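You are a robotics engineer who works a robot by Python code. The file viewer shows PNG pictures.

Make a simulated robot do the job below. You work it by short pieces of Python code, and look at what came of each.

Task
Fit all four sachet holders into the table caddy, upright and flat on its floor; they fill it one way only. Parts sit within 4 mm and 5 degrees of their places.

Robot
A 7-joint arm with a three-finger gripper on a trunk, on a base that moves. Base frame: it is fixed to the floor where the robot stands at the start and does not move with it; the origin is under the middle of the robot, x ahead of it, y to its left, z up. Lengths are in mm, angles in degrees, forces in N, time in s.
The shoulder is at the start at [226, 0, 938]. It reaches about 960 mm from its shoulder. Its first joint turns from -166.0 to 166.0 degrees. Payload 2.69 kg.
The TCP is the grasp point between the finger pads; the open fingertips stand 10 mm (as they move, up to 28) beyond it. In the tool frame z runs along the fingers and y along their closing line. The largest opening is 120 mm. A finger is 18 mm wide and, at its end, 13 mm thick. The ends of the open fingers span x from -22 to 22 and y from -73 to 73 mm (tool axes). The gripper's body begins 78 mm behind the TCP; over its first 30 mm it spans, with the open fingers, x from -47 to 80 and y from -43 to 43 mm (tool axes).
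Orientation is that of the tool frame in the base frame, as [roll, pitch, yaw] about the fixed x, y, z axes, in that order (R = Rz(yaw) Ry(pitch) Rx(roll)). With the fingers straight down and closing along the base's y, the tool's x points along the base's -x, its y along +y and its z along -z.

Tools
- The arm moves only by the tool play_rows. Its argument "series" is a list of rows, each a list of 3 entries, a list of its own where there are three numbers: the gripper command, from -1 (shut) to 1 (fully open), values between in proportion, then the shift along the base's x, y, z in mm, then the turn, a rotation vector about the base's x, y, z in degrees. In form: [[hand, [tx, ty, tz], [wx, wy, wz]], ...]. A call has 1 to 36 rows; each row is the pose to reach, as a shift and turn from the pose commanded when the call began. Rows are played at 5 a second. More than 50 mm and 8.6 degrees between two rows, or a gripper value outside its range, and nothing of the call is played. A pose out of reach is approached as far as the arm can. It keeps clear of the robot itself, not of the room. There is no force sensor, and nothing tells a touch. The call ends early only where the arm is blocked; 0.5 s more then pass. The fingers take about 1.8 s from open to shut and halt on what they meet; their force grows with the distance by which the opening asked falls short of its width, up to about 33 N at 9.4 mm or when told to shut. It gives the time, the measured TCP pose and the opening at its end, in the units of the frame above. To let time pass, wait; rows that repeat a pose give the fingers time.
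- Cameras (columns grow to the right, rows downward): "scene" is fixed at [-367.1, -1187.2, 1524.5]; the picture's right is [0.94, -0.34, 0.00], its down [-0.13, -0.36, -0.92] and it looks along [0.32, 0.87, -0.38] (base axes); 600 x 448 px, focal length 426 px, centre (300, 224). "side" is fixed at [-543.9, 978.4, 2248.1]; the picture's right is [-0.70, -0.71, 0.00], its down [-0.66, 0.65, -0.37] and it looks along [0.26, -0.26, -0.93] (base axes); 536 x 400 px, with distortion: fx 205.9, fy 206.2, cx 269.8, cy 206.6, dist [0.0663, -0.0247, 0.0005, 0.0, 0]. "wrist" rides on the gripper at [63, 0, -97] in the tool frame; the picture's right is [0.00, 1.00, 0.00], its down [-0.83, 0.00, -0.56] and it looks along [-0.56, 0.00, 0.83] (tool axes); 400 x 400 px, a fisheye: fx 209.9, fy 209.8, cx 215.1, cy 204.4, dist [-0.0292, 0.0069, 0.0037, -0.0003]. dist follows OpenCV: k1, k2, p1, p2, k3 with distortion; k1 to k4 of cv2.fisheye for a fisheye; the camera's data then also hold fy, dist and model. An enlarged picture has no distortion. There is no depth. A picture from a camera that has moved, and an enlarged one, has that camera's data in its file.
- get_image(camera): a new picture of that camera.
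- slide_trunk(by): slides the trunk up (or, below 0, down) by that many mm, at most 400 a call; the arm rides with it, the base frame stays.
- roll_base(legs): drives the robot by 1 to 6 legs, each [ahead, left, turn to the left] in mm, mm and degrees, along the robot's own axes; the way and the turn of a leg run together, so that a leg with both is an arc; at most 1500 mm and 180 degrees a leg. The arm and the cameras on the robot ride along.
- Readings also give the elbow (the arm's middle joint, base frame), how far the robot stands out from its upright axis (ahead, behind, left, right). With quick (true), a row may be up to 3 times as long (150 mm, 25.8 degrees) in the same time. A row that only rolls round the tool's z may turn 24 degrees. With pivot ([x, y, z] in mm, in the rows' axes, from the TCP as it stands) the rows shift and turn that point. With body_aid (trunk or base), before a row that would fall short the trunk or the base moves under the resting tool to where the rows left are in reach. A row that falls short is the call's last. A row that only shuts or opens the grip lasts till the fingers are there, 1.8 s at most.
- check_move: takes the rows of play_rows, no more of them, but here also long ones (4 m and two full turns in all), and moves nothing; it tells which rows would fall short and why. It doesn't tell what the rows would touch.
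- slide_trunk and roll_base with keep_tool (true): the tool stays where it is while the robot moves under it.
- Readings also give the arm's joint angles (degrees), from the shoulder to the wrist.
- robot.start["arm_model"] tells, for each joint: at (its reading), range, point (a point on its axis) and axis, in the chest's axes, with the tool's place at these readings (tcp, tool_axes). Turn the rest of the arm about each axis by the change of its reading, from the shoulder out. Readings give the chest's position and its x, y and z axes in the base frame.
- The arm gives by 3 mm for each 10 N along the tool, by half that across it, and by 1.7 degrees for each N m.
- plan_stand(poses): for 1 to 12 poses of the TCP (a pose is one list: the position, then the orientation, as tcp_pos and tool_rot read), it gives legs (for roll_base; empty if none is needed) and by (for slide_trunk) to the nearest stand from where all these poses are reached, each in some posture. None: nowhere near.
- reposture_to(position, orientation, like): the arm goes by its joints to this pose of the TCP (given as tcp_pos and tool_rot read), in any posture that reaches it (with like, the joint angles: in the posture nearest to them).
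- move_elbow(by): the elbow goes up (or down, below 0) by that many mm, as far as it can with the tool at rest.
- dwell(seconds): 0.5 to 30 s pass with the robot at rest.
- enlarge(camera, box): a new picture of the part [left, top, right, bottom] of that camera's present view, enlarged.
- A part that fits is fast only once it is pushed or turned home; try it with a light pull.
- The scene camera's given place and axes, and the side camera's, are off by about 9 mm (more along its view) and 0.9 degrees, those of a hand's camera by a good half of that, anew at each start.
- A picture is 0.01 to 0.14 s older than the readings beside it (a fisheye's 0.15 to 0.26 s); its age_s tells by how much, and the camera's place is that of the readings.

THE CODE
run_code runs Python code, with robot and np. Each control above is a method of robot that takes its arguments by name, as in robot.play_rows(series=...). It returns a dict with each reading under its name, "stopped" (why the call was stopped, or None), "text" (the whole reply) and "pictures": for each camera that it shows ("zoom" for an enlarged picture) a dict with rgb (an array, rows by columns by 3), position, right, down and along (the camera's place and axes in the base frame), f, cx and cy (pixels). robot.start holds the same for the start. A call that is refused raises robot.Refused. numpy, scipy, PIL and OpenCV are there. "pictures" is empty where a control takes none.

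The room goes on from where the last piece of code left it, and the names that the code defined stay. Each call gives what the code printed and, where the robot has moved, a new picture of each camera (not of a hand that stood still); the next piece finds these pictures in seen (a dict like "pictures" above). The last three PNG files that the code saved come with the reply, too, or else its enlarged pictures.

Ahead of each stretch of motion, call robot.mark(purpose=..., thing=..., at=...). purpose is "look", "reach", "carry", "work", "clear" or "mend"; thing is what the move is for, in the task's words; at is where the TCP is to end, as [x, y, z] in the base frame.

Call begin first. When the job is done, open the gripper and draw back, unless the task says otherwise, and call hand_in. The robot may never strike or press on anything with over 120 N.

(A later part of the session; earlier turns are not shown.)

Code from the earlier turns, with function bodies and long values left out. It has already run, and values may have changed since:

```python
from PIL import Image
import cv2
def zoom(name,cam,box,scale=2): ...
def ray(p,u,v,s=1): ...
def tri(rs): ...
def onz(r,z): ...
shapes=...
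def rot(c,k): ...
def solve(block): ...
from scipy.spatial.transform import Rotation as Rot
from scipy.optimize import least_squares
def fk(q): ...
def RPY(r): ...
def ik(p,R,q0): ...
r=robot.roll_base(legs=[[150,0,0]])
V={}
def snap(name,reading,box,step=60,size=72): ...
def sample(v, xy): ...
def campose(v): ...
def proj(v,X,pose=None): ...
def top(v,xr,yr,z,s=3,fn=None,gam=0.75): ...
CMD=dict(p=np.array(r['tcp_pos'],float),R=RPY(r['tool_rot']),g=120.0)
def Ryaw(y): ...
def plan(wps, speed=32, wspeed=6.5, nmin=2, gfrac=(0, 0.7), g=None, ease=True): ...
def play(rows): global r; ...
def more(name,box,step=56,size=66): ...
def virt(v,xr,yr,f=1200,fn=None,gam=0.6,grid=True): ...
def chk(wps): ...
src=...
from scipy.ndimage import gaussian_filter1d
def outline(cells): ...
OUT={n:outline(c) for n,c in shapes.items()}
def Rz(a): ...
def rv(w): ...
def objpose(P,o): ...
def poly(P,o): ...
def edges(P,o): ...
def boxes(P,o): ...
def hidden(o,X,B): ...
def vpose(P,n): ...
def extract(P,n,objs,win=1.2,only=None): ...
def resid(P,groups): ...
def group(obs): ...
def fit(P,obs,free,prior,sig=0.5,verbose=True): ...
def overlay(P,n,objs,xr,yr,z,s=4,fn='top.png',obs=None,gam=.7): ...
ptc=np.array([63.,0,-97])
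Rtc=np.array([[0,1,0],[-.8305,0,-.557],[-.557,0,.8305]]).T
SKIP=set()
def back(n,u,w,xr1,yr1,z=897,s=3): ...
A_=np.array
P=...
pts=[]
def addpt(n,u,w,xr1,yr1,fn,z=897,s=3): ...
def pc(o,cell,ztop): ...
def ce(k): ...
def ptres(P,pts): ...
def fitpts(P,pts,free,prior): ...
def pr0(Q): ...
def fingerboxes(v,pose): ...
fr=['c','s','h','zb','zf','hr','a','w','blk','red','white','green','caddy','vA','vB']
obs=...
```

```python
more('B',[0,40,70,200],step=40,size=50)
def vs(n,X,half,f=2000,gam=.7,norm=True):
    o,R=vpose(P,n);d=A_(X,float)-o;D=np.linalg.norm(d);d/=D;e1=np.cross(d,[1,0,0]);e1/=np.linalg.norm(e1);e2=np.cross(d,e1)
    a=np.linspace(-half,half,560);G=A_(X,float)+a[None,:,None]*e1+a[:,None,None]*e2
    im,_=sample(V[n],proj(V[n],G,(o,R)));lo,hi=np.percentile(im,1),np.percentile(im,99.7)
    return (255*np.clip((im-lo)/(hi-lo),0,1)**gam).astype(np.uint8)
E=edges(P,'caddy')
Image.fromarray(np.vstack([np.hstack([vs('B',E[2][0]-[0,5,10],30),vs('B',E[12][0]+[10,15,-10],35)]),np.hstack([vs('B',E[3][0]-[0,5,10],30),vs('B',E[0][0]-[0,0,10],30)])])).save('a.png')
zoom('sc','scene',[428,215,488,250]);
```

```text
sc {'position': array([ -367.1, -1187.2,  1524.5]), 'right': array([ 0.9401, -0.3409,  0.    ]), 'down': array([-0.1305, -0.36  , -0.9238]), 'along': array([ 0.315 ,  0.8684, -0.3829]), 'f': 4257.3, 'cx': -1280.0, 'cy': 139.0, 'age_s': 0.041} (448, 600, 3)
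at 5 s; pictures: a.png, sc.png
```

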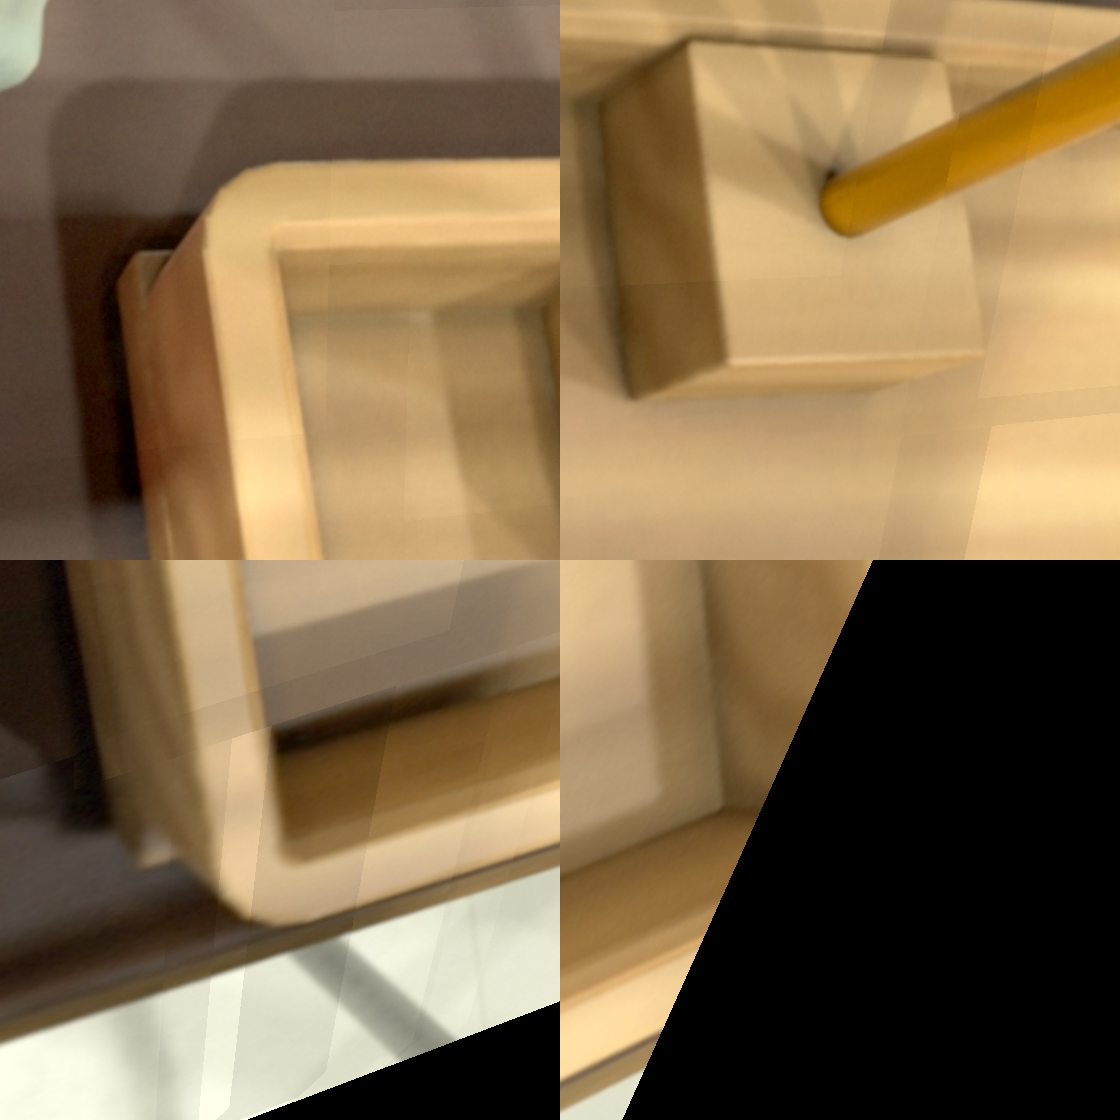

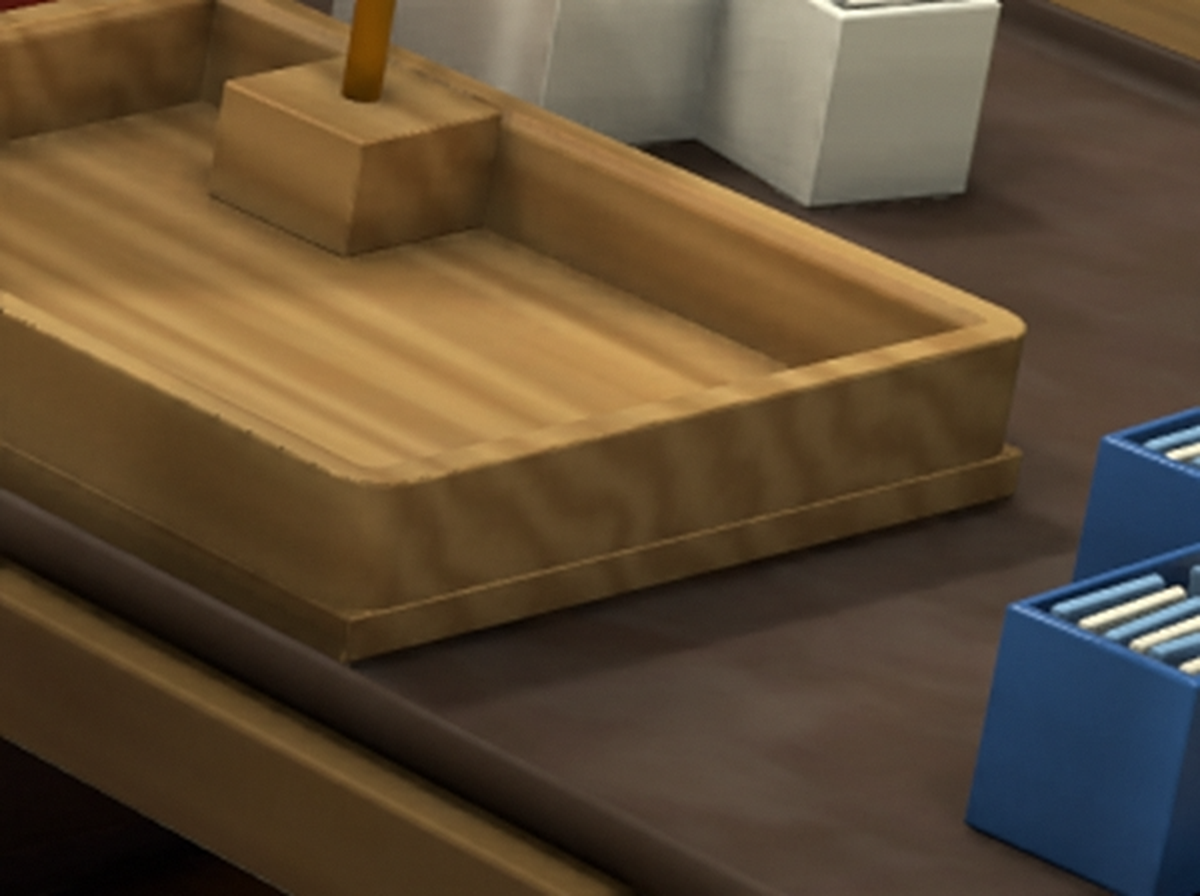

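```python
SKIP={0,1,2,3,13,17}
P0={k:v.copy() for k,v in P.items()}
for zf0,hr0,a0,cx in [(862,31,(80,100),(709.5,104)),(865,29,(78.5,99),(711.5,105))]:
    P={k:v.copy() for k,v in P0.items()}
    P['zf']=A_([zf0*1.]);P['hr']=A_([hr0*1.]);P['a']=A_(a0,float);P['caddy']=A_([*cx,8.4]);P['blk']=A_([60,39,18.5,hr0-3.]);P['w']=A_([8.5])
    for win in (3,2,1.5,1.0):
        obs=extract(P,'A',['red','white','caddy'],win)+extract(P,'B',['red','white','caddy','green'],win)
        fit(P,obs,fr,pr0,verbose=win==1)
    print({k:P[k].round(2).tolist() for k in P})
overlay(P,'A',['red','white','caddy'],(600,840),(-20,260),895,4.2,'a.png',obs)
overlay(P,'B',['red','white','caddy','green'],(600,840),(-20,260),895,4.2,'b.png',obs)
```

```text
{('A', 'red'): (165, 0.07), ('A', 'white'): (147, 0.11), ('A', 'caddy'): (164, 0.16), ('B', 'red'): (83, 0.08), ('B', 'white'): (58, 0.07), ('B', 'caddy'): (255, 0.08), ('B', 'green'): (148, 0.22)}
{'c': [39.75], 's': [0.62], 'h': [42.93], 'zb': [853.79], 'zf': [855.15], 'hr': [36.36], 'w': [7.11], 'a': [82.6, 101.46], 'blk': [61.36, 37.1, 19.11, 32.19], 'red': [754.93, 288.03, 11.32], 'white': [908.47, 241.21, -4.82], 'green': [968.46, -8.78, -7.0], 'blue': [808.0, -108.0, 12.0], 'caddy': [711.8, 101.66, 8.68], 'vA': [-0.0, -0.49, 0.35, -0.2, 0.6, 0.05], 'vB': [0.01, 0.0, 0.01, -0.34, 0.42, -0.13]}
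{('A', 'red'): (165, 0.08), ('A', 'white'): (147, 0.11), ('A', 'caddy'): (178, 0.09), ('B', 'red'): (83, 0.07), ('B', 'white'): (58, 0.06), ('B', 'caddy'): (276, 0.05), ('B', 'green'): (139, 0.2)}
{'c': [39.73], 's': [0.61], 'h': [42.97], 'zb': [853.38], 'zf': [863.05], 'hr': [25.91], 'w': [8.8], 'a': [80.67, 100.73], 'blk': [58.25, 43.9, 18.42, 31.12], 'red': [754.41, 288.17, 11.32], 'white': [907.84, 241.37, -4.83], 'green': [967.42, -8.24, -7.07], 'blue': [808.0, -108.0, 12.0], 'caddy': [712.74, 100.13, 8.66], 'vA': [-0.34, -0.26, -0.25, -0.22, 0.61, 0.04], 'vB': [0.01, 0.0, 0.01, -0.3, 0.57, -0.12]}
at 5 s; pictures: a.png, b.png
```

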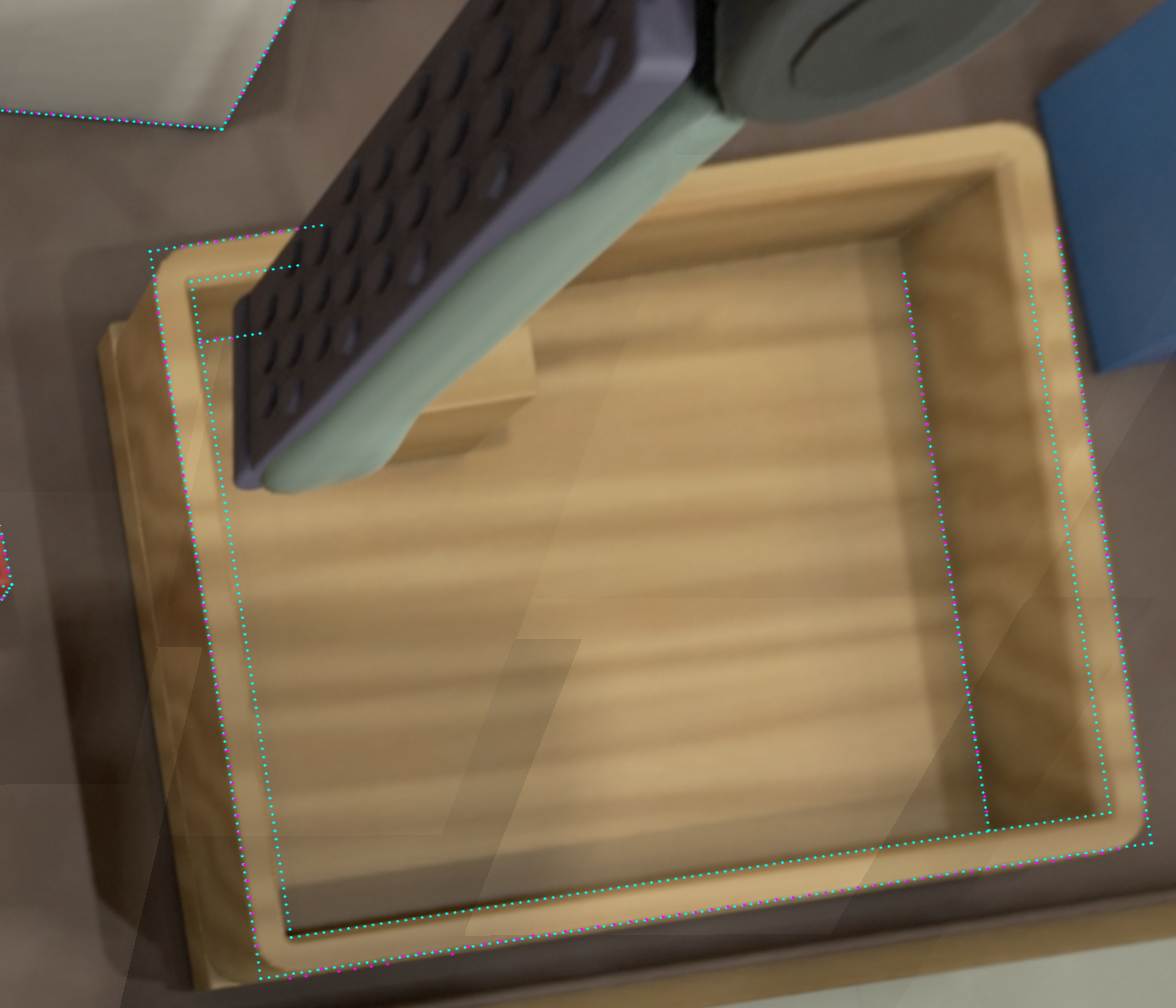

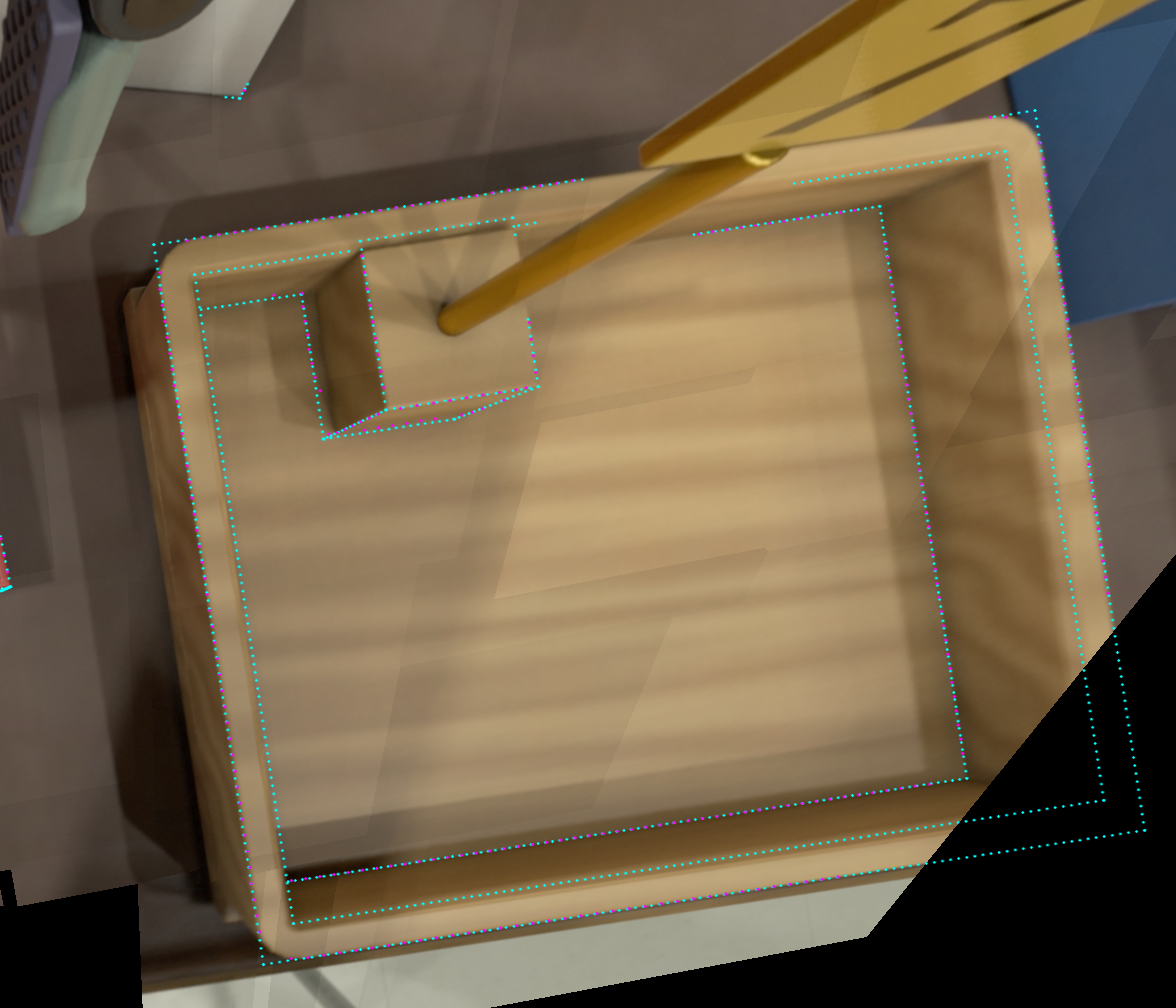

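```python
P['blk']=A_([60,40,18.8,23.5])
for win in (2,1.2,0.8):
    obs=extract(P,'A',['red','white','caddy'],win)+extract(P,'B',['red','white','caddy','green'],win)
    fit(P,obs,fr,pr0,verbose=win<1)
print({k:P[k].round(2).tolist() for k in P})
def nv(u,w,x0=-.35,y0=-.35,f=1500): 
    d=A_([x0+u/f,y0+w/f,1]);return d/np.linalg.norm(d)
FP=[((303,303),0,1,-1,0),((316,462),0,-1,-1,0),((197,572),0,1,-1,1),((223,755),0,-1,-1,1),
((839,176),1,1,1,0),((818,352),1,-1,1,0),((985,420),1,1,1,1),((945,622),1,-1,1,1),((812,422),-1,1,1,0),((795,565),-1,-1,1,0),((925,715),-1,1,1,1),((897,873),-1,-1,1,1)]
o,R=vpose(P,'B');Rt=Ryaw(190.6);Rc0=Rt.T@R;print(Rc0.T.round(4))
def f(x,wt):
    Rc=rv(x[6:9])@Rc0;out=[]
    for uv,k,e,sd,b in FP:
        X=A_([k*x[4]+e*x[5],sd*25.2,x[3] if b else x[2]])-A_([x[0],x[1],-97]);out.append(np.cross(Rc@nv(*uv),X))
    return np.r_[np.ravel(out)/.3,x[6:9]/wt]
for wt in(0.01,0.3):
    s=least_squares(f,[63,0,25,-15,13,9,0,0,0],args=(wt,));print(s.x.round(2),np.abs(s.fun).max())
# knob size: top circle centre (568,238), radius 82 px
for z in (925,930,935):
    d=R@nv(568,236);X=o+d*(z-o[2])/d[2];print(X.round(1),2*82/1500*((X-o)@R[:,2]))
```

```text
{('A', 'red'): (164, 0.08), ('A', 'white'): (147, 0.11), ('A', 'caddy'): (177, 0.08), ('B', 'red'): (83, 0.06), ('B', 'white'): (58, 0.06), ('B', 'caddy'): (273, 0.04), ('B', 'green'): (132, 0.17)}
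{'c': [39.7], 's': [0.59], 'h': [42.95], 'zb': [853.42], 'zf': [863.26], 'hr': [25.84], 'w': [8.82], 'a': [80.54, 100.5], 'blk': [59.54, 40.16, 18.88, 25.84], 'red': [754.22, 288.23, 11.29], 'white': [907.48, 241.38, -4.86], 'green': [966.63, -7.91, -7.18], 'blue': [808.0, -108.0, 12.0], 'caddy': [712.39, 100.52, 8.62], 'vA': [-0.44, -0.35, -0.32, -0.18, 0.61, 0.02], 'vB': [0.01, 0.0, 0.01, -0.26, 0.62, -0.16]}
[[ 0.0024  1.      0.0031]
 [-0.8376  0.0037 -0.5462]
 [-0.5462 -0.0013  0.8376]]
[ 67.53  -3.34  31.62 -12.67  12.37   8.41  -0.     0.     0.  ] 2.872348139921298
[ 65.81  -4.02  33.29 -11.97  12.27   8.34  -0.3    0.93  -0.07] 3.092468493675759
[755.9 288.8 925. ] 18.181265005631914
[753.9 288.3 930. ] 17.601531101684312
[751.9 287.8 935. ] 17.021797197736706
at 5 s; pictures: none, as the robot has not moved
```

```python
ptc=A_([66.5,-1.1,-102.]);Rtc=Rc0.copy()   # fingerboxes adds -2.5 in y
CAMT=A_([66.5,-3.6,-102.])
def toolpose(P,n):
    o,R=vpose(P,n);Rt=R@Rtc.T;return o-Rt@CAMT,Rt
tB,_=toolpose(P,'B');print(tB)
d=A_([P['red'][0]-tB[0],P['red'][1]-tB[1],-48.]);print(d)
robot.mark(purpose='reach',thing='red sachet holder',at=(CMD['p']+d).round(0).tolist())
rows=plan([(CMD['p']+[d[0]*.8,d[1]*.8,-20],190.7),(CMD['p']+d,190.7)],g=38,speed=16)
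rows.append([-1,rows[-1][1],rows[-1][2]])
play(rows)
v=snap('C',r,[10,10,330,290],step=58,size=68)
P['vC']=P['vB'].copy()
virt(v,(-0.45,0.55),(-0.65,0.4),1100,'a.png');
```

```text
[758.51358506 288.4729093  979.80698405]
[ -4.29844107  -0.24072048 -48.        ]
n 5 stopped None t 7.7 
cmd [753.7 288.8 937. ] [ 180.    -0.  -169.3] 
meas [752.1, 287.2, 938.2] [179.8, -0.1, -169.5] gap 17.2 
q [-92.3, 106.3, 79.3, 104.3, -108.4, -96.0, -25.2] chest [278.5, -0.2, 1017.4]
at 8 s; pictures: scene, wrist, side, a.png
```

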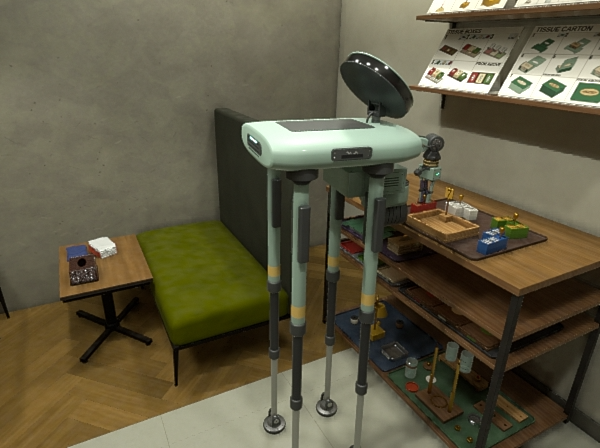

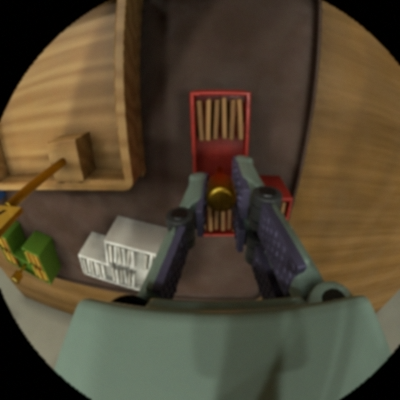

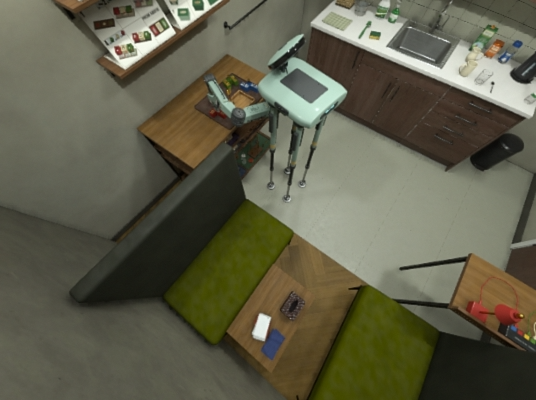

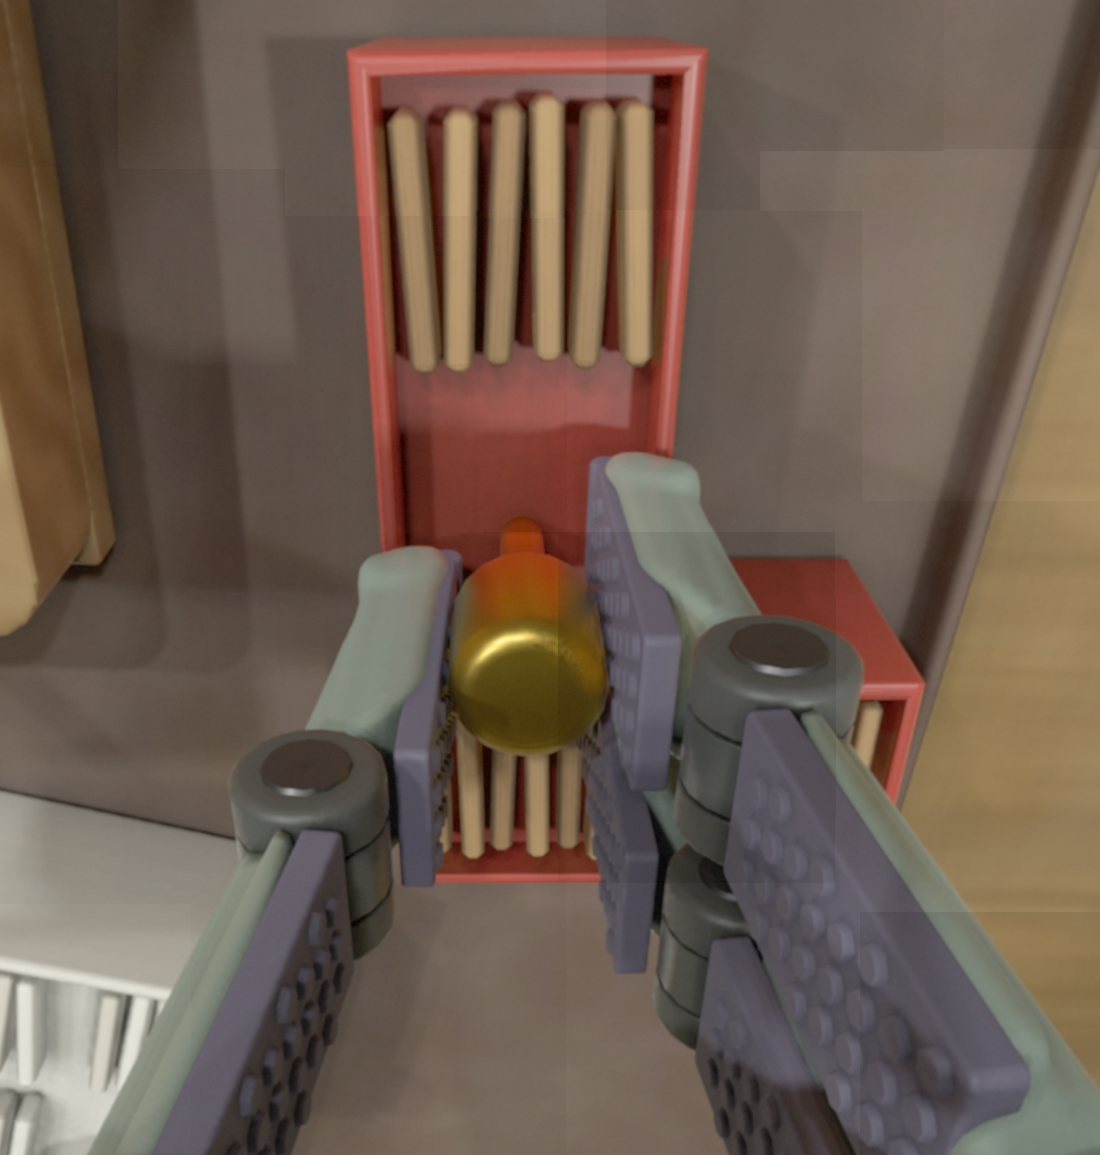

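```python
NOM_p=A_([63.,0,-97]);NOM_R=Rot.from_matrix(A_([[0.0056,1,0.0006],[-.8305,.005,-.557],[-.557,.0025,.8305]]).T).as_matrix()
P['m']=np.r_[CAMT,np.degrees(Rot.from_matrix(Rc0@NOM_R.T).as_rotvec())]
def mount(Q): return Q['m'][:3],rv(Q['m'][3:])@NOM_R
def toolpose(Q,n):
    o,R=vpose(Q,n);p,Rm=mount(Q);Rt=R@Rm.T;return o-Rt@p,Rt
def readpose(n):
    v=V[n];R1=v['R']@NOM_R.T;p1=v['pos']-R1@NOM_p;R2=RPY(v['rot'])
    return (p1+v['tcp'])/2,Rot.from_matrix([R1,R2]).mean().as_matrix()
RP={}
def prior(views):
    for n in views: RP[n]=readpose(n)
    def pr(Q):
        out=[(Q['m']-A_([66.,-3.6,-101,0,0,0]))/A_([1.5,1,2,.6,.6,.6])] 
        for n in views:
            p,R=toolpose(Q,n);out+=[(p-RP[n][0])/0.8,np.degrees(Rot.from_matrix(R@RP[n][1].T).as_rotvec())/0.1]
        return np.concatenate(out)
    return pr
def initview(n):
    p,R=readpose(n);pm,Rm=mount(P);P['v'+n]=np.r_[p+R@pm-V[n]['pos'],np.degrees(Rot.from_matrix(R@Rm@V[n]['R'].T).as_rotvec())]
def fingerboxes(v,pose):
    o,R=pose;pm,Rm=mount(P);Rt=R@Rm.T; t=o-Rt@pm; g=v['gap']/2; zt=28-18*(g/60)**2
    B=[([-11,-g-15,zt-46],[11,-g+2,zt+2]),([-24,g-2,zt-46],[24,g+15,zt+2])]
    for k in range(6):
        a=k/5; yy=(g+12)*(1-a)+36*a; zz=(zt-45)*(1-a)-68*a
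        B+=[([-11,-yy-11,zz-7],[11,-yy+11,zz+7]),([-24,yy-11,zz-7],[24,yy+11,zz+7])]
    B+=[([-50,-46,-95],[28,46,-81])]
    return [(t,Rt,np.array(a,float),np.array(b,float)) for a,b in B]
OBS={'A':[o for o in obs if o[0]=='A'],'B':[o for o in obs if o[0]=='B']}
shape_free=['c','s','h','zb','zf','hr','a','w','blk','m']
fit(P,OBS['A']+OBS['B'],shape_free+['red','white','green','caddy','vA','vB'],prior('AB'))
initview('C');P['red_C']=P['red'].copy()
for win in (3,1.5):
    ob=extract(P,'C',['red_C','white','caddy','green'],win);fit(P,ob,['vC','red_C'],prior('C'))
for win in (1.2,.8):
    OBS['C']=extract(P,'C',['red_C','white','caddy','green'],win)
    fit(P,OBS['A']+OBS['B']+OBS['C'],shape_free+['red','red_C','white','green','caddy','vA','vB','vC'],prior('ABC'))
print({k:P[k].round(2).tolist() for k in P})
def eul(R): return Rot.from_matrix(R).as_euler('xyz',degrees=True).round(2)
for n in 'ABC': print(n,toolpose(P,n)[0].round(1),eul(toolpose(P,n)[1]),RP[n][0].round(1),eul(RP[n][1]))
overlay(P,'C',['red_C','white','caddy','green'],(620,940),(20,370),895,3.3,'a.png',OBS['C'])
```

```text
{('A', 'red'): (164, 0.08), ('A', 'white'): (147, 0.11), ('A', 'caddy'): (177, 0.08), ('B', 'red'): (83, 0.06), ('B', 'white'): (58, 0.06), ('B', 'caddy'): (273, 0.04), ('B', 'green'): (132, 0.17)}
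{('C', 'red_C'): (41, 0.67), ('C', 'white'): (60, 0.38), ('C', 'caddy'): (185, 0.27), ('C', 'green'): (146, 0.37)}
{('C', 'red_C'): (43, 0.1), ('C', 'white'): (62, 0.28), ('C', 'caddy'): (167, 0.25), ('C', 'green'): (138, 0.29)}
{('A', 'red'): (164, 0.09), ('A', 'white'): (147, 0.13), ('A', 'caddy'): (177, 0.08), ('B', 'red'): (83, 0.06), ('B', 'white'): (58, 0.05), ('B', 'caddy'): (273, 0.06), ('B', 'green'): (132, 0.19), ('C', 'red_C'): (43, 0.07), ('C', 'white'): (62, 0.16), ('C', 'caddy'): (158, 0.18), ('C', 'green'): (134, 0.22)}
{('A', 'red'): (164, 0.09), ('A', 'white'): (147, 0.13), ('A', 'caddy'): (177, 0.07), ('B', 'red'): (83, 0.06), ('B', 'white'): (58, 0.05), ('B', 'caddy'): (273, 0.06), ('B', 'green'): (132, 0.19), ('C', 'red_C'): (43, 0.07), ('C', 'white'): (63, 0.19), ('C', 'caddy'): (149, 0.15), ('C', 'green'): (128, 0.16)}
{'c': [40.11], 's': [0.7], 'h': [43.45], 'zb': [855.33], 'zf': [864.93], 'hr': [26.07], 'w': [8.94], 'a': [81.21, 101.36], 'blk': [59.88, 40.62, 18.93, 26.4], 'red': [753.46, 284.98, 10.99], 'white': [908.0, 236.94, -5.2], 'green': [965.91, -15.06, -7.62], 'blue': [808.0, -108.0, 12.0], 'caddy': [710.32, 95.77, 8.31], 'vA': [-2.7, -2.47, 4.37, -0.12, 0.56, -0.28], 'vB': [-1.57, -3.16, 3.77, -0.23, 0.55, -0.47], 'vC': [-1.9, -3.39, 4.55, -0.21, 0.74, -0.13], 'm': [65.91, -3.66, -101.02, 0.14, 0.63, 0.29], 'red_C': [753.24, 286.6, 11.31]}
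A [ 638.5  342.1 1079.4] [ 1.7997e+02 -1.0000e-02  1.7986e+02] [ 638.7  342.2 1079.4] [ 1.7999e+02 -8.0000e-02  1.7988e+02]
B [756.3 285.  984.5] [ 1.7999e+02 -4.0000e-02 -1.6961e+02] [756.6 285.2 984.9] [ 1.7995e+02 -9.0000e-02 -1.6946e+02]
C [753.  286.9 938.4] [ 179.84   -0.26 -169.34] [752.6 286.6 938.1] [ 1.7985e+02 -1.1000e-01 -1.6950e+02]
at 8 s; pictures: a.png
```

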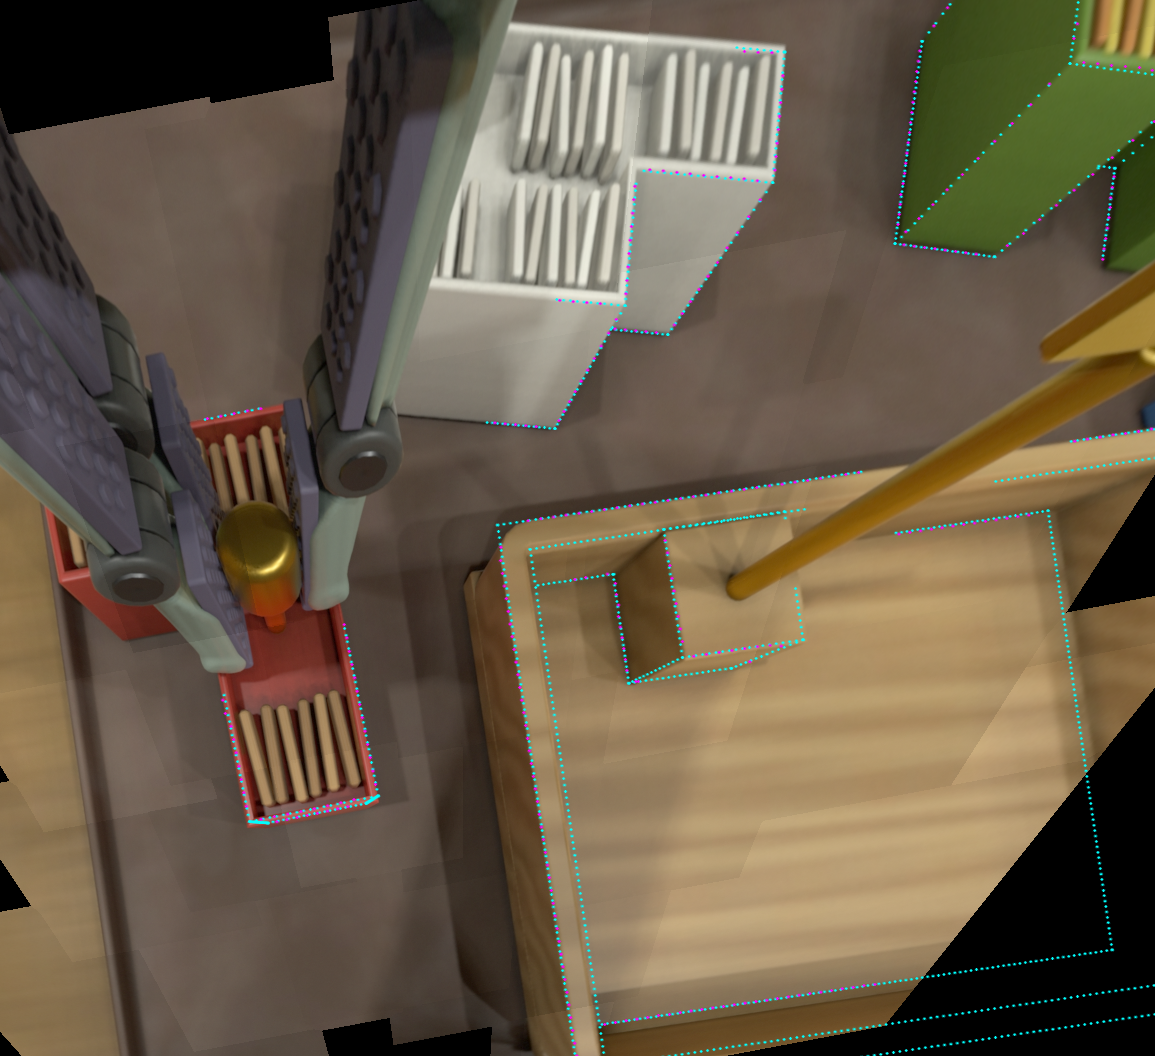

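```python
TGT={'red':((3,1),90),'white':((1,4),90),'green':((1,0),-90),'blue':((0,2),-90)}
def target(name,bias=(0,0)):
    (i,j),k=TGT[name];c=P['c'][0];t,R=objpose(P,'caddy')
    return t+R@A_([(i-1.5)*c+bias[0],(j-2)*c+bias[1],0]),P['caddy'][2]+k
def inhand(n,o):
    p,R=toolpose(P,n);t,Ro=objpose(P,o);return R.T@(t-p),R.T@Ro
def segd(p,a,b):
    t=np.clip((p-a)@(b-a)/((b-a)@(b-a)),0,1);return np.linalg.norm(p-a-t*(b-a))
def clear(rows,name,ih,others,off=np.zeros(3)):
    t,R=objpose(P,'caddy');post=(t+R@A_([60,40,0]))[:2];pl=np.c_[poly(P,name),np.zeros(len(poly(P,name)))]
    for row in rows:
        p=CMD['p']+row[1]+off;Rt=rv(row[2])@CMD['R'];X=(pl@ih[1].T+ih[0])@Rt.T+p
        dd=lambda q:min(segd(q,X[k-1,:2],X[k,:2]) for k in range(len(X)))
        print(p.round(0),'yaw',round(eul(Rt)[2]%360),'bottom',X[:,2].min().round(0),'post',round(dd(post)),'tcp-post',round(np.linalg.norm(p[:2]-post)),{o:round(dd(P[o][:2])) for o in others})
ih=inhand('C','red_C');print(ih[0].round(2),eul(ih[1]))
tp,ty=target('red');print(tp,ty)
off=A_([1.2,2.5,-0.5]) # commanded minus true
yaw=190.7+(ty-P['red_C'][2]);H=A_([tp[0],tp[1],979])+off;print(H,yaw)
rows=plan([([752,289,968],190.7),([728,268,990],197),([682,205,992],222),([678,125,992],252),([722,68,990],yaw-3),([H[0]-6,H[1]-1,986],yaw),(H,yaw)],speed=30,wspeed=7)
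clear(rows,'red',ih,['white','blue'],-off);print(robot.check_move(series=rows)['text'])
```

```text
[-0.56 -0.57 83.12] [179.83   0.26 179.35]
[775.64979243  64.76759948 864.9327915 ] 98.30531991025751
[776.84979243  67.26759948 978.5       ] 277.69492351402886
[752. 286. 951.] yaw 191 bottom 868.0 post 122 tcp-post 143 {'white': 102, 'blue': 378}
[751. 286. 966.] yaw 191 bottom 883.0 post 122 tcp-post 143 {'white': 103, 'blue': 378}
[744. 281. 980.] yaw 192 bottom 897.0 post 118 tcp-post 139 {'white': 108, 'blue': 374}
[728. 267. 990.] yaw 197 bottom 907.0 post 108 tcp-post 128 {'white': 120, 'blue': 362}
[715. 253. 991.] yaw 201 bottom 908.0 post 100 tcp-post 120 {'white': 132, 'blue': 350}
[701. 238. 992.] yaw 207 bottom 909.0 post 93 tcp-post 113 {'white': 145, 'blue': 336}
[688. 222. 992.] yaw 214 bottom 909.0 post 87 tcp-post 109 {'white': 159, 'blue': 321}
[681. 205. 992.] yaw 221 bottom 909.0 post 81 tcp-post 103 {'white': 169, 'blue': 303}
[679. 188. 992.] yaw 228 bottom 909.0 post 72 tcp-post 95 {'white': 175, 'blue': 283}
[678. 169. 992.] yaw 235 bottom 909.0 post 65 tcp-post 89 {'white': 182, 'blue': 262}
[677. 151. 992.] yaw 241 bottom 909.0 post 60 tcp-post 87 {'white': 190, 'blue': 242}
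[677. 133. 992.] yaw 248 bottom 909.0 post 57 tcp-post 88 {'white': 199, 'blue': 223}
[678. 115. 992.] yaw 255 bottom 909.0 post 56 tcp-post 91 {'white': 208, 'blue': 204}
[686.  95. 992.] yaw 262 bottom 909.0 post 51 tcp-post 92 {'white': 213, 'blue': 179}
[700.  77. 992.] yaw 269 bottom 908.0 post 44 tcp-post 93 {'white': 213, 'blue': 154}
[715.  67. 991.] yaw 274 bottom 907.0 post 37 tcp-post 91 {'white': 208, 'blue': 136}
[731.  65. 990.] yaw 276 bottom 907.0 post 26 tcp-post 86 {'white': 197, 'blue': 127}
[752.  64. 989.] yaw 277 bottom 905.0 post 18 tcp-post 81 {'white': 182, 'blue': 120}
[768.  64. 987.] yaw 278 bottom 904.0 post 20 tcp-post 80 {'white': 170, 'blue': 117}
[776.  65. 979.] yaw 278 bottom 896.0 post 20 tcp-post 80 {'white': 164, 'blue': 117}
every row is in reach
at 8 s; pictures: scene, wrist, side
```

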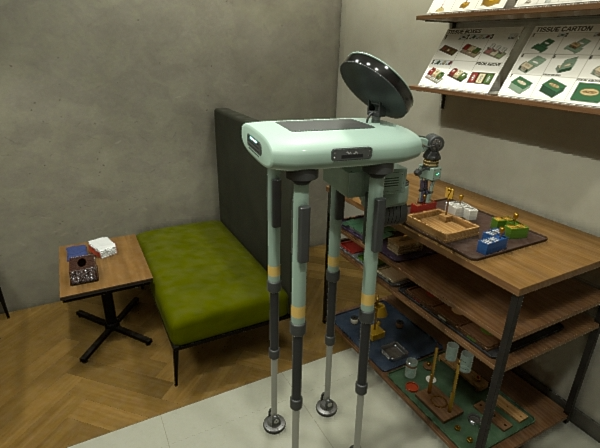

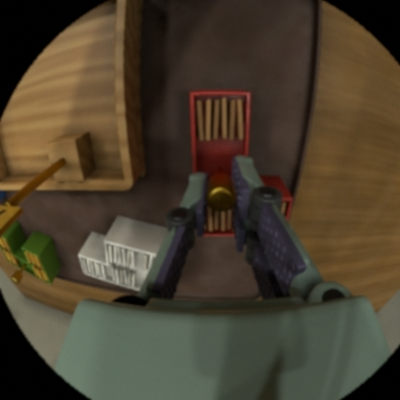

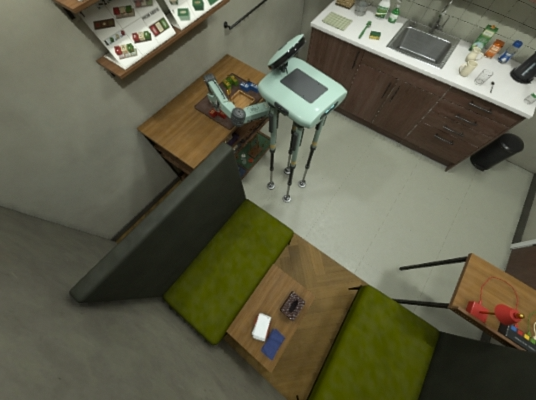

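```python
robot.mark(purpose='carry',thing='red sachet holder',at=[777,67,948])
play(rows)
v=snap('D',r,[20,10,395,290],step=58,size=68)
initview('D')
def setheld(key,n,ih):
    p,R=toolpose(P,n);t=p+R@ih[0];Ro=R@ih[1];yaw=np.degrees(np.arctan2(Ro[1,0],Ro[0,0]));w=np.degrees(Rot.from_matrix(Ro@Rz(-yaw)).as_rotvec())
    P[key]=A_([t[0],t[1],yaw,t[2],w[0],w[1]])
setheld('red_D','D',ih);print(P['red_D'])
overlay(P,'D',['red_D','white','caddy','green','blue'],(600,1000),(-160,280),895,2.7,'a.png')
virt(v,(-0.6,0.7),(-0.7,0.4),900,'b.png');
```

```text
n 20 stopped None t 12.2 
cmd [776.8  67.3 978.5] [-180.      0.    -82.31] 
meas [775.9, 66.8, 977.7] [-179.9, -0.2, -82.5] gap 17.2 
q [-73.1, 112.2, 72.6, 114.8, -117.5, -95.2, -144.1] chest [278.5, -0.1, 1017.1]
[ 7.76897013e+02  6.72885369e+01  9.81607482e+01  8.94967993e+02
  1.26184036e-01 -2.01767611e-01]
at 12 s; pictures: scene, wrist, side, a.png, b.png
```

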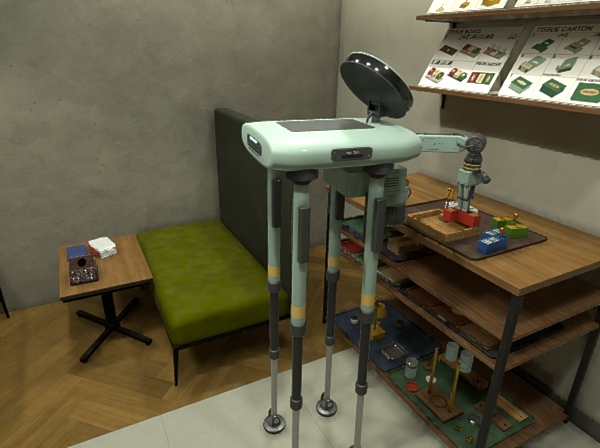

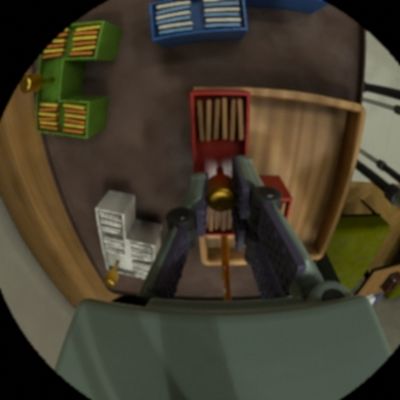

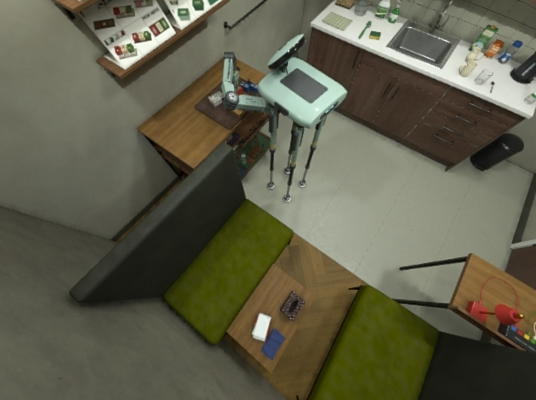

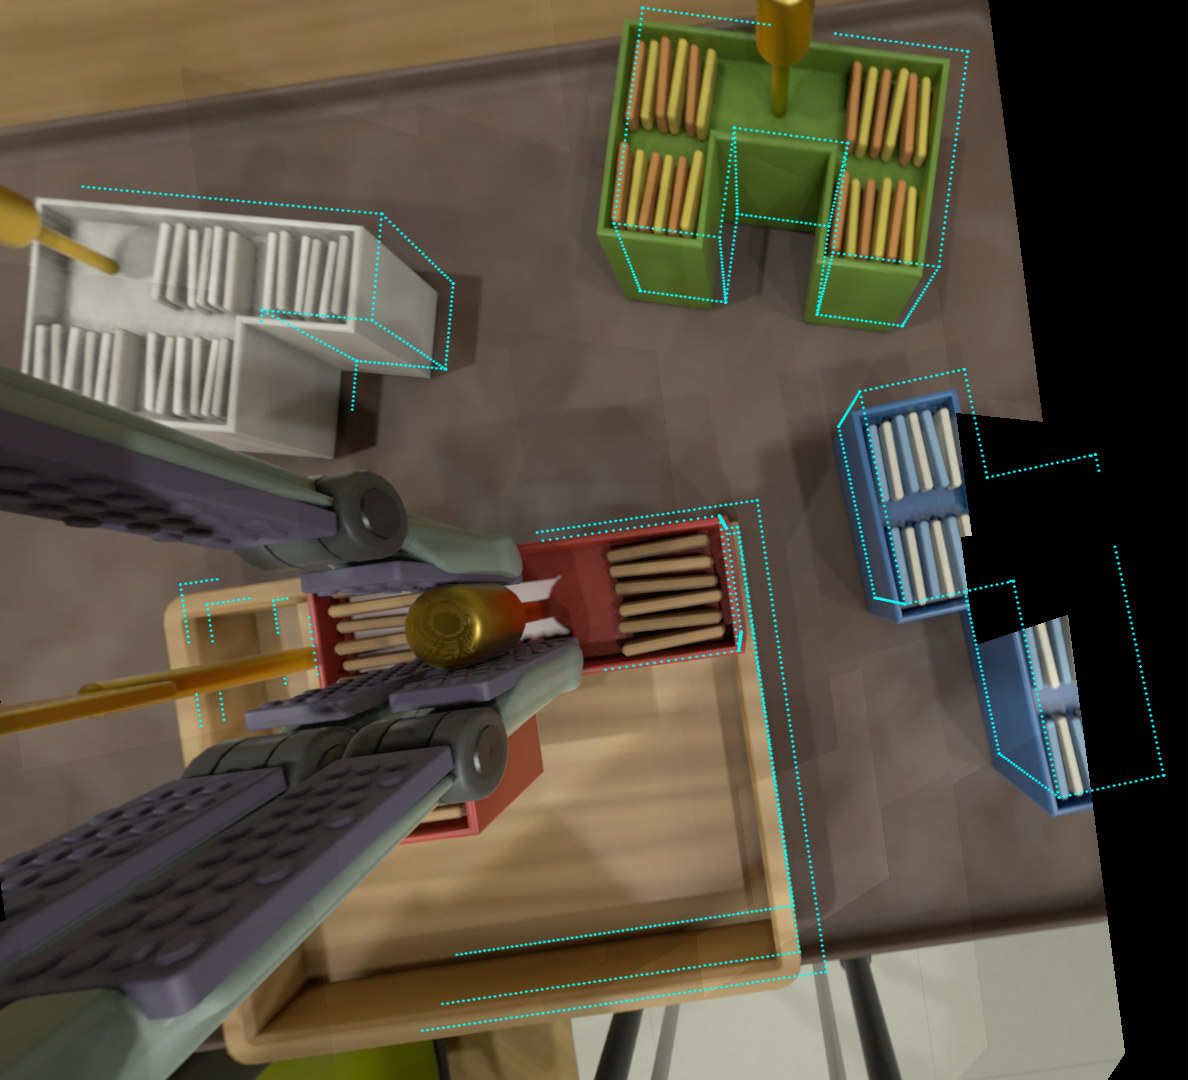

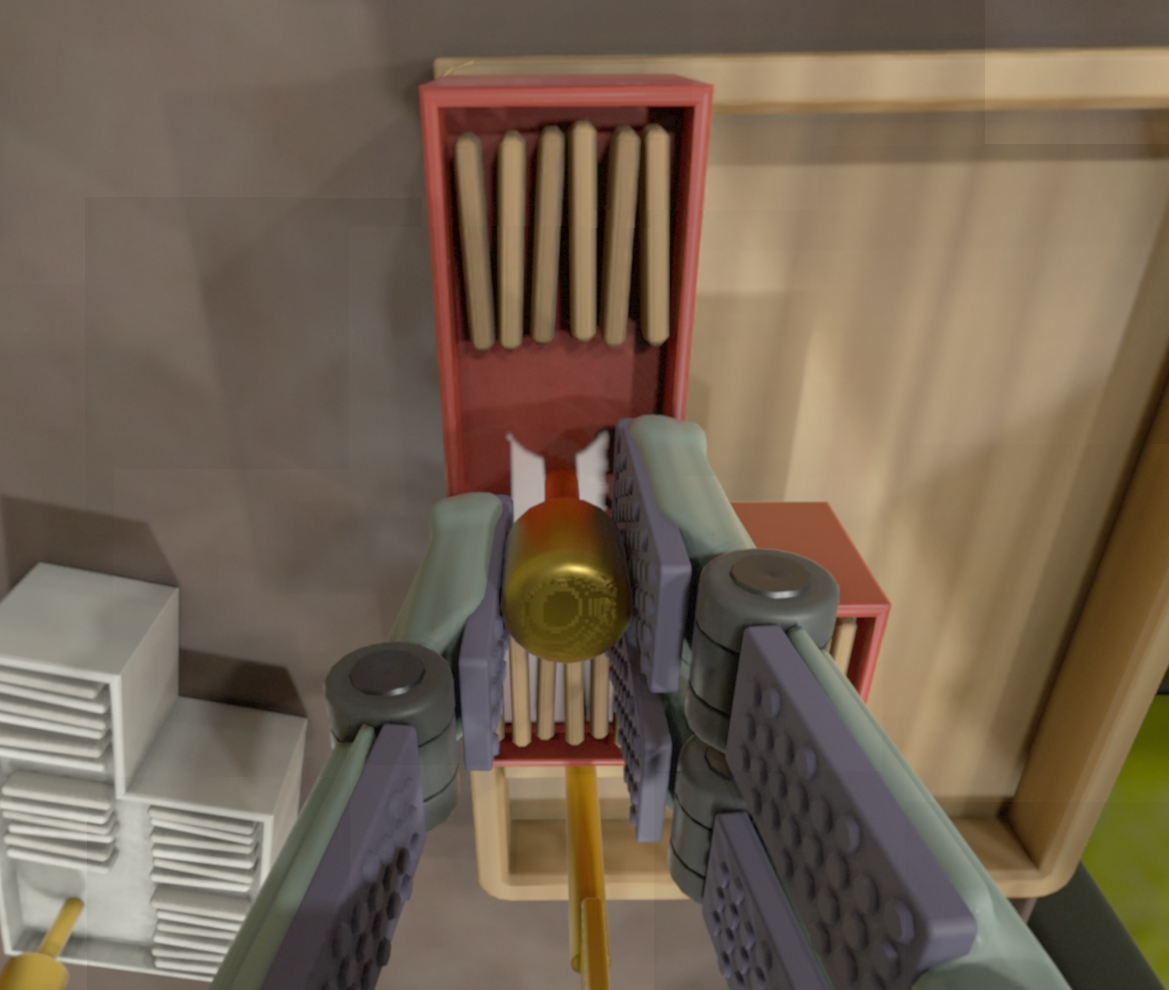

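```python
poseD0=vpose(P,'D')
def back2(pose,u,w,xr1,yr1,z,s):
    X=np.array([xr1-w/s,yr1-u/s,z]);c=(X-pose[0])@pose[1];return c/np.linalg.norm(c)
ptsD=[('D',back2(poseD0,u,w,1000,280,895,2.7),f) for (u,w),f in [((625,19),pc('green',(.5,1.5),1)),((949,59),pc('green',(.5,-1.5),1)),((598,233),pc('green',(-1.5,1.5),1)),((921,275),pc('green',(-1.5,-1.5),1)),((712,309),pc('green',(-1.5,.5),0)),((806,321),pc('green',(-1.5,-.5),0)),
 ((37,199),pc('white',(.5,.5),1)),((363,227),pc('white',(.5,-2.5),1)),((437,293),pc('white',(.5,-2.5),0)),((430,377),pc('white',(-.5,-2.5),0)),((334,458),pc('white',(-1.5,-1.5),0)),((304,982),ce(7)),
 ((853,410),pc('blue',(1.5,1.5),1)),((955,390),pc('blue',(1.5,.5),1)),((898,623),pc('blue',(-.5,1.5),1)),((1055,815),pc('blue',(-2.5,.5),1))]]
fitpts(P,ptsD,['vD','blue'],lambda Q:np.zeros(0))
print(P['vD'].round(2),P['blue'],toolpose(P,'D')[0].round(1),eul(toolpose(P,'D')[1]),readpose('D')[0].round(1),eul(readpose('D')[1]))
objsD=['red_D','white','caddy','green','blue']
for win in (2,1.2):
    setheld('red_D','D',ih);ob=extract(P,'D',objsD,win,only=objsD[1:]);fit(P,ob,['vD','blue'],lambda Q:np.zeros(0))
print(P['vD'].round(2),P['blue'],toolpose(P,'D')[0].round(1),eul(toolpose(P,'D')[1]))
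setheld('red_D','D',ih)
overlay(P,'D',objsD,(600,1000),(-160,280),895,2.7,'a.png',ob)
```

```text
[0.3 0.6 1.1 0.4 0.9 1.8 1.7 1.  0.9 0.1 0.3 2.1 0.6 1.1 0.3 0.8]
[ 6.88 -9.93  2.77 -0.43 -0.48 -0.2 ] [ 805.49743765 -112.09301195   12.4994588 ] [779.9  59.7 977.4] [-1.7971e+02  2.0000e-02 -8.2390e+01] [776.3  66.9 978.1] [-1.7995e+02 -1.6000e-01 -8.2490e+01]
{('D', 'white'): (92, 0.2), ('D', 'caddy'): (153, 0.18), ('D', 'green'): (199, 0.4), ('D', 'blue'): (103, 0.15)}
{('D', 'white'): (90, 0.17), ('D', 'caddy'): (151, 0.18), ('D', 'green'): (187, 0.35), ('D', 'blue'): (106, 0.11)}
[  8.14 -10.     3.38  -0.56  -0.38  -0.04] [ 806.65052277 -112.40526362   12.56845801] [780.8  59.4 977.8] [-1.7983e+02 -1.0000e-01 -8.2240e+01]
at 12 s; pictures: a.png
```

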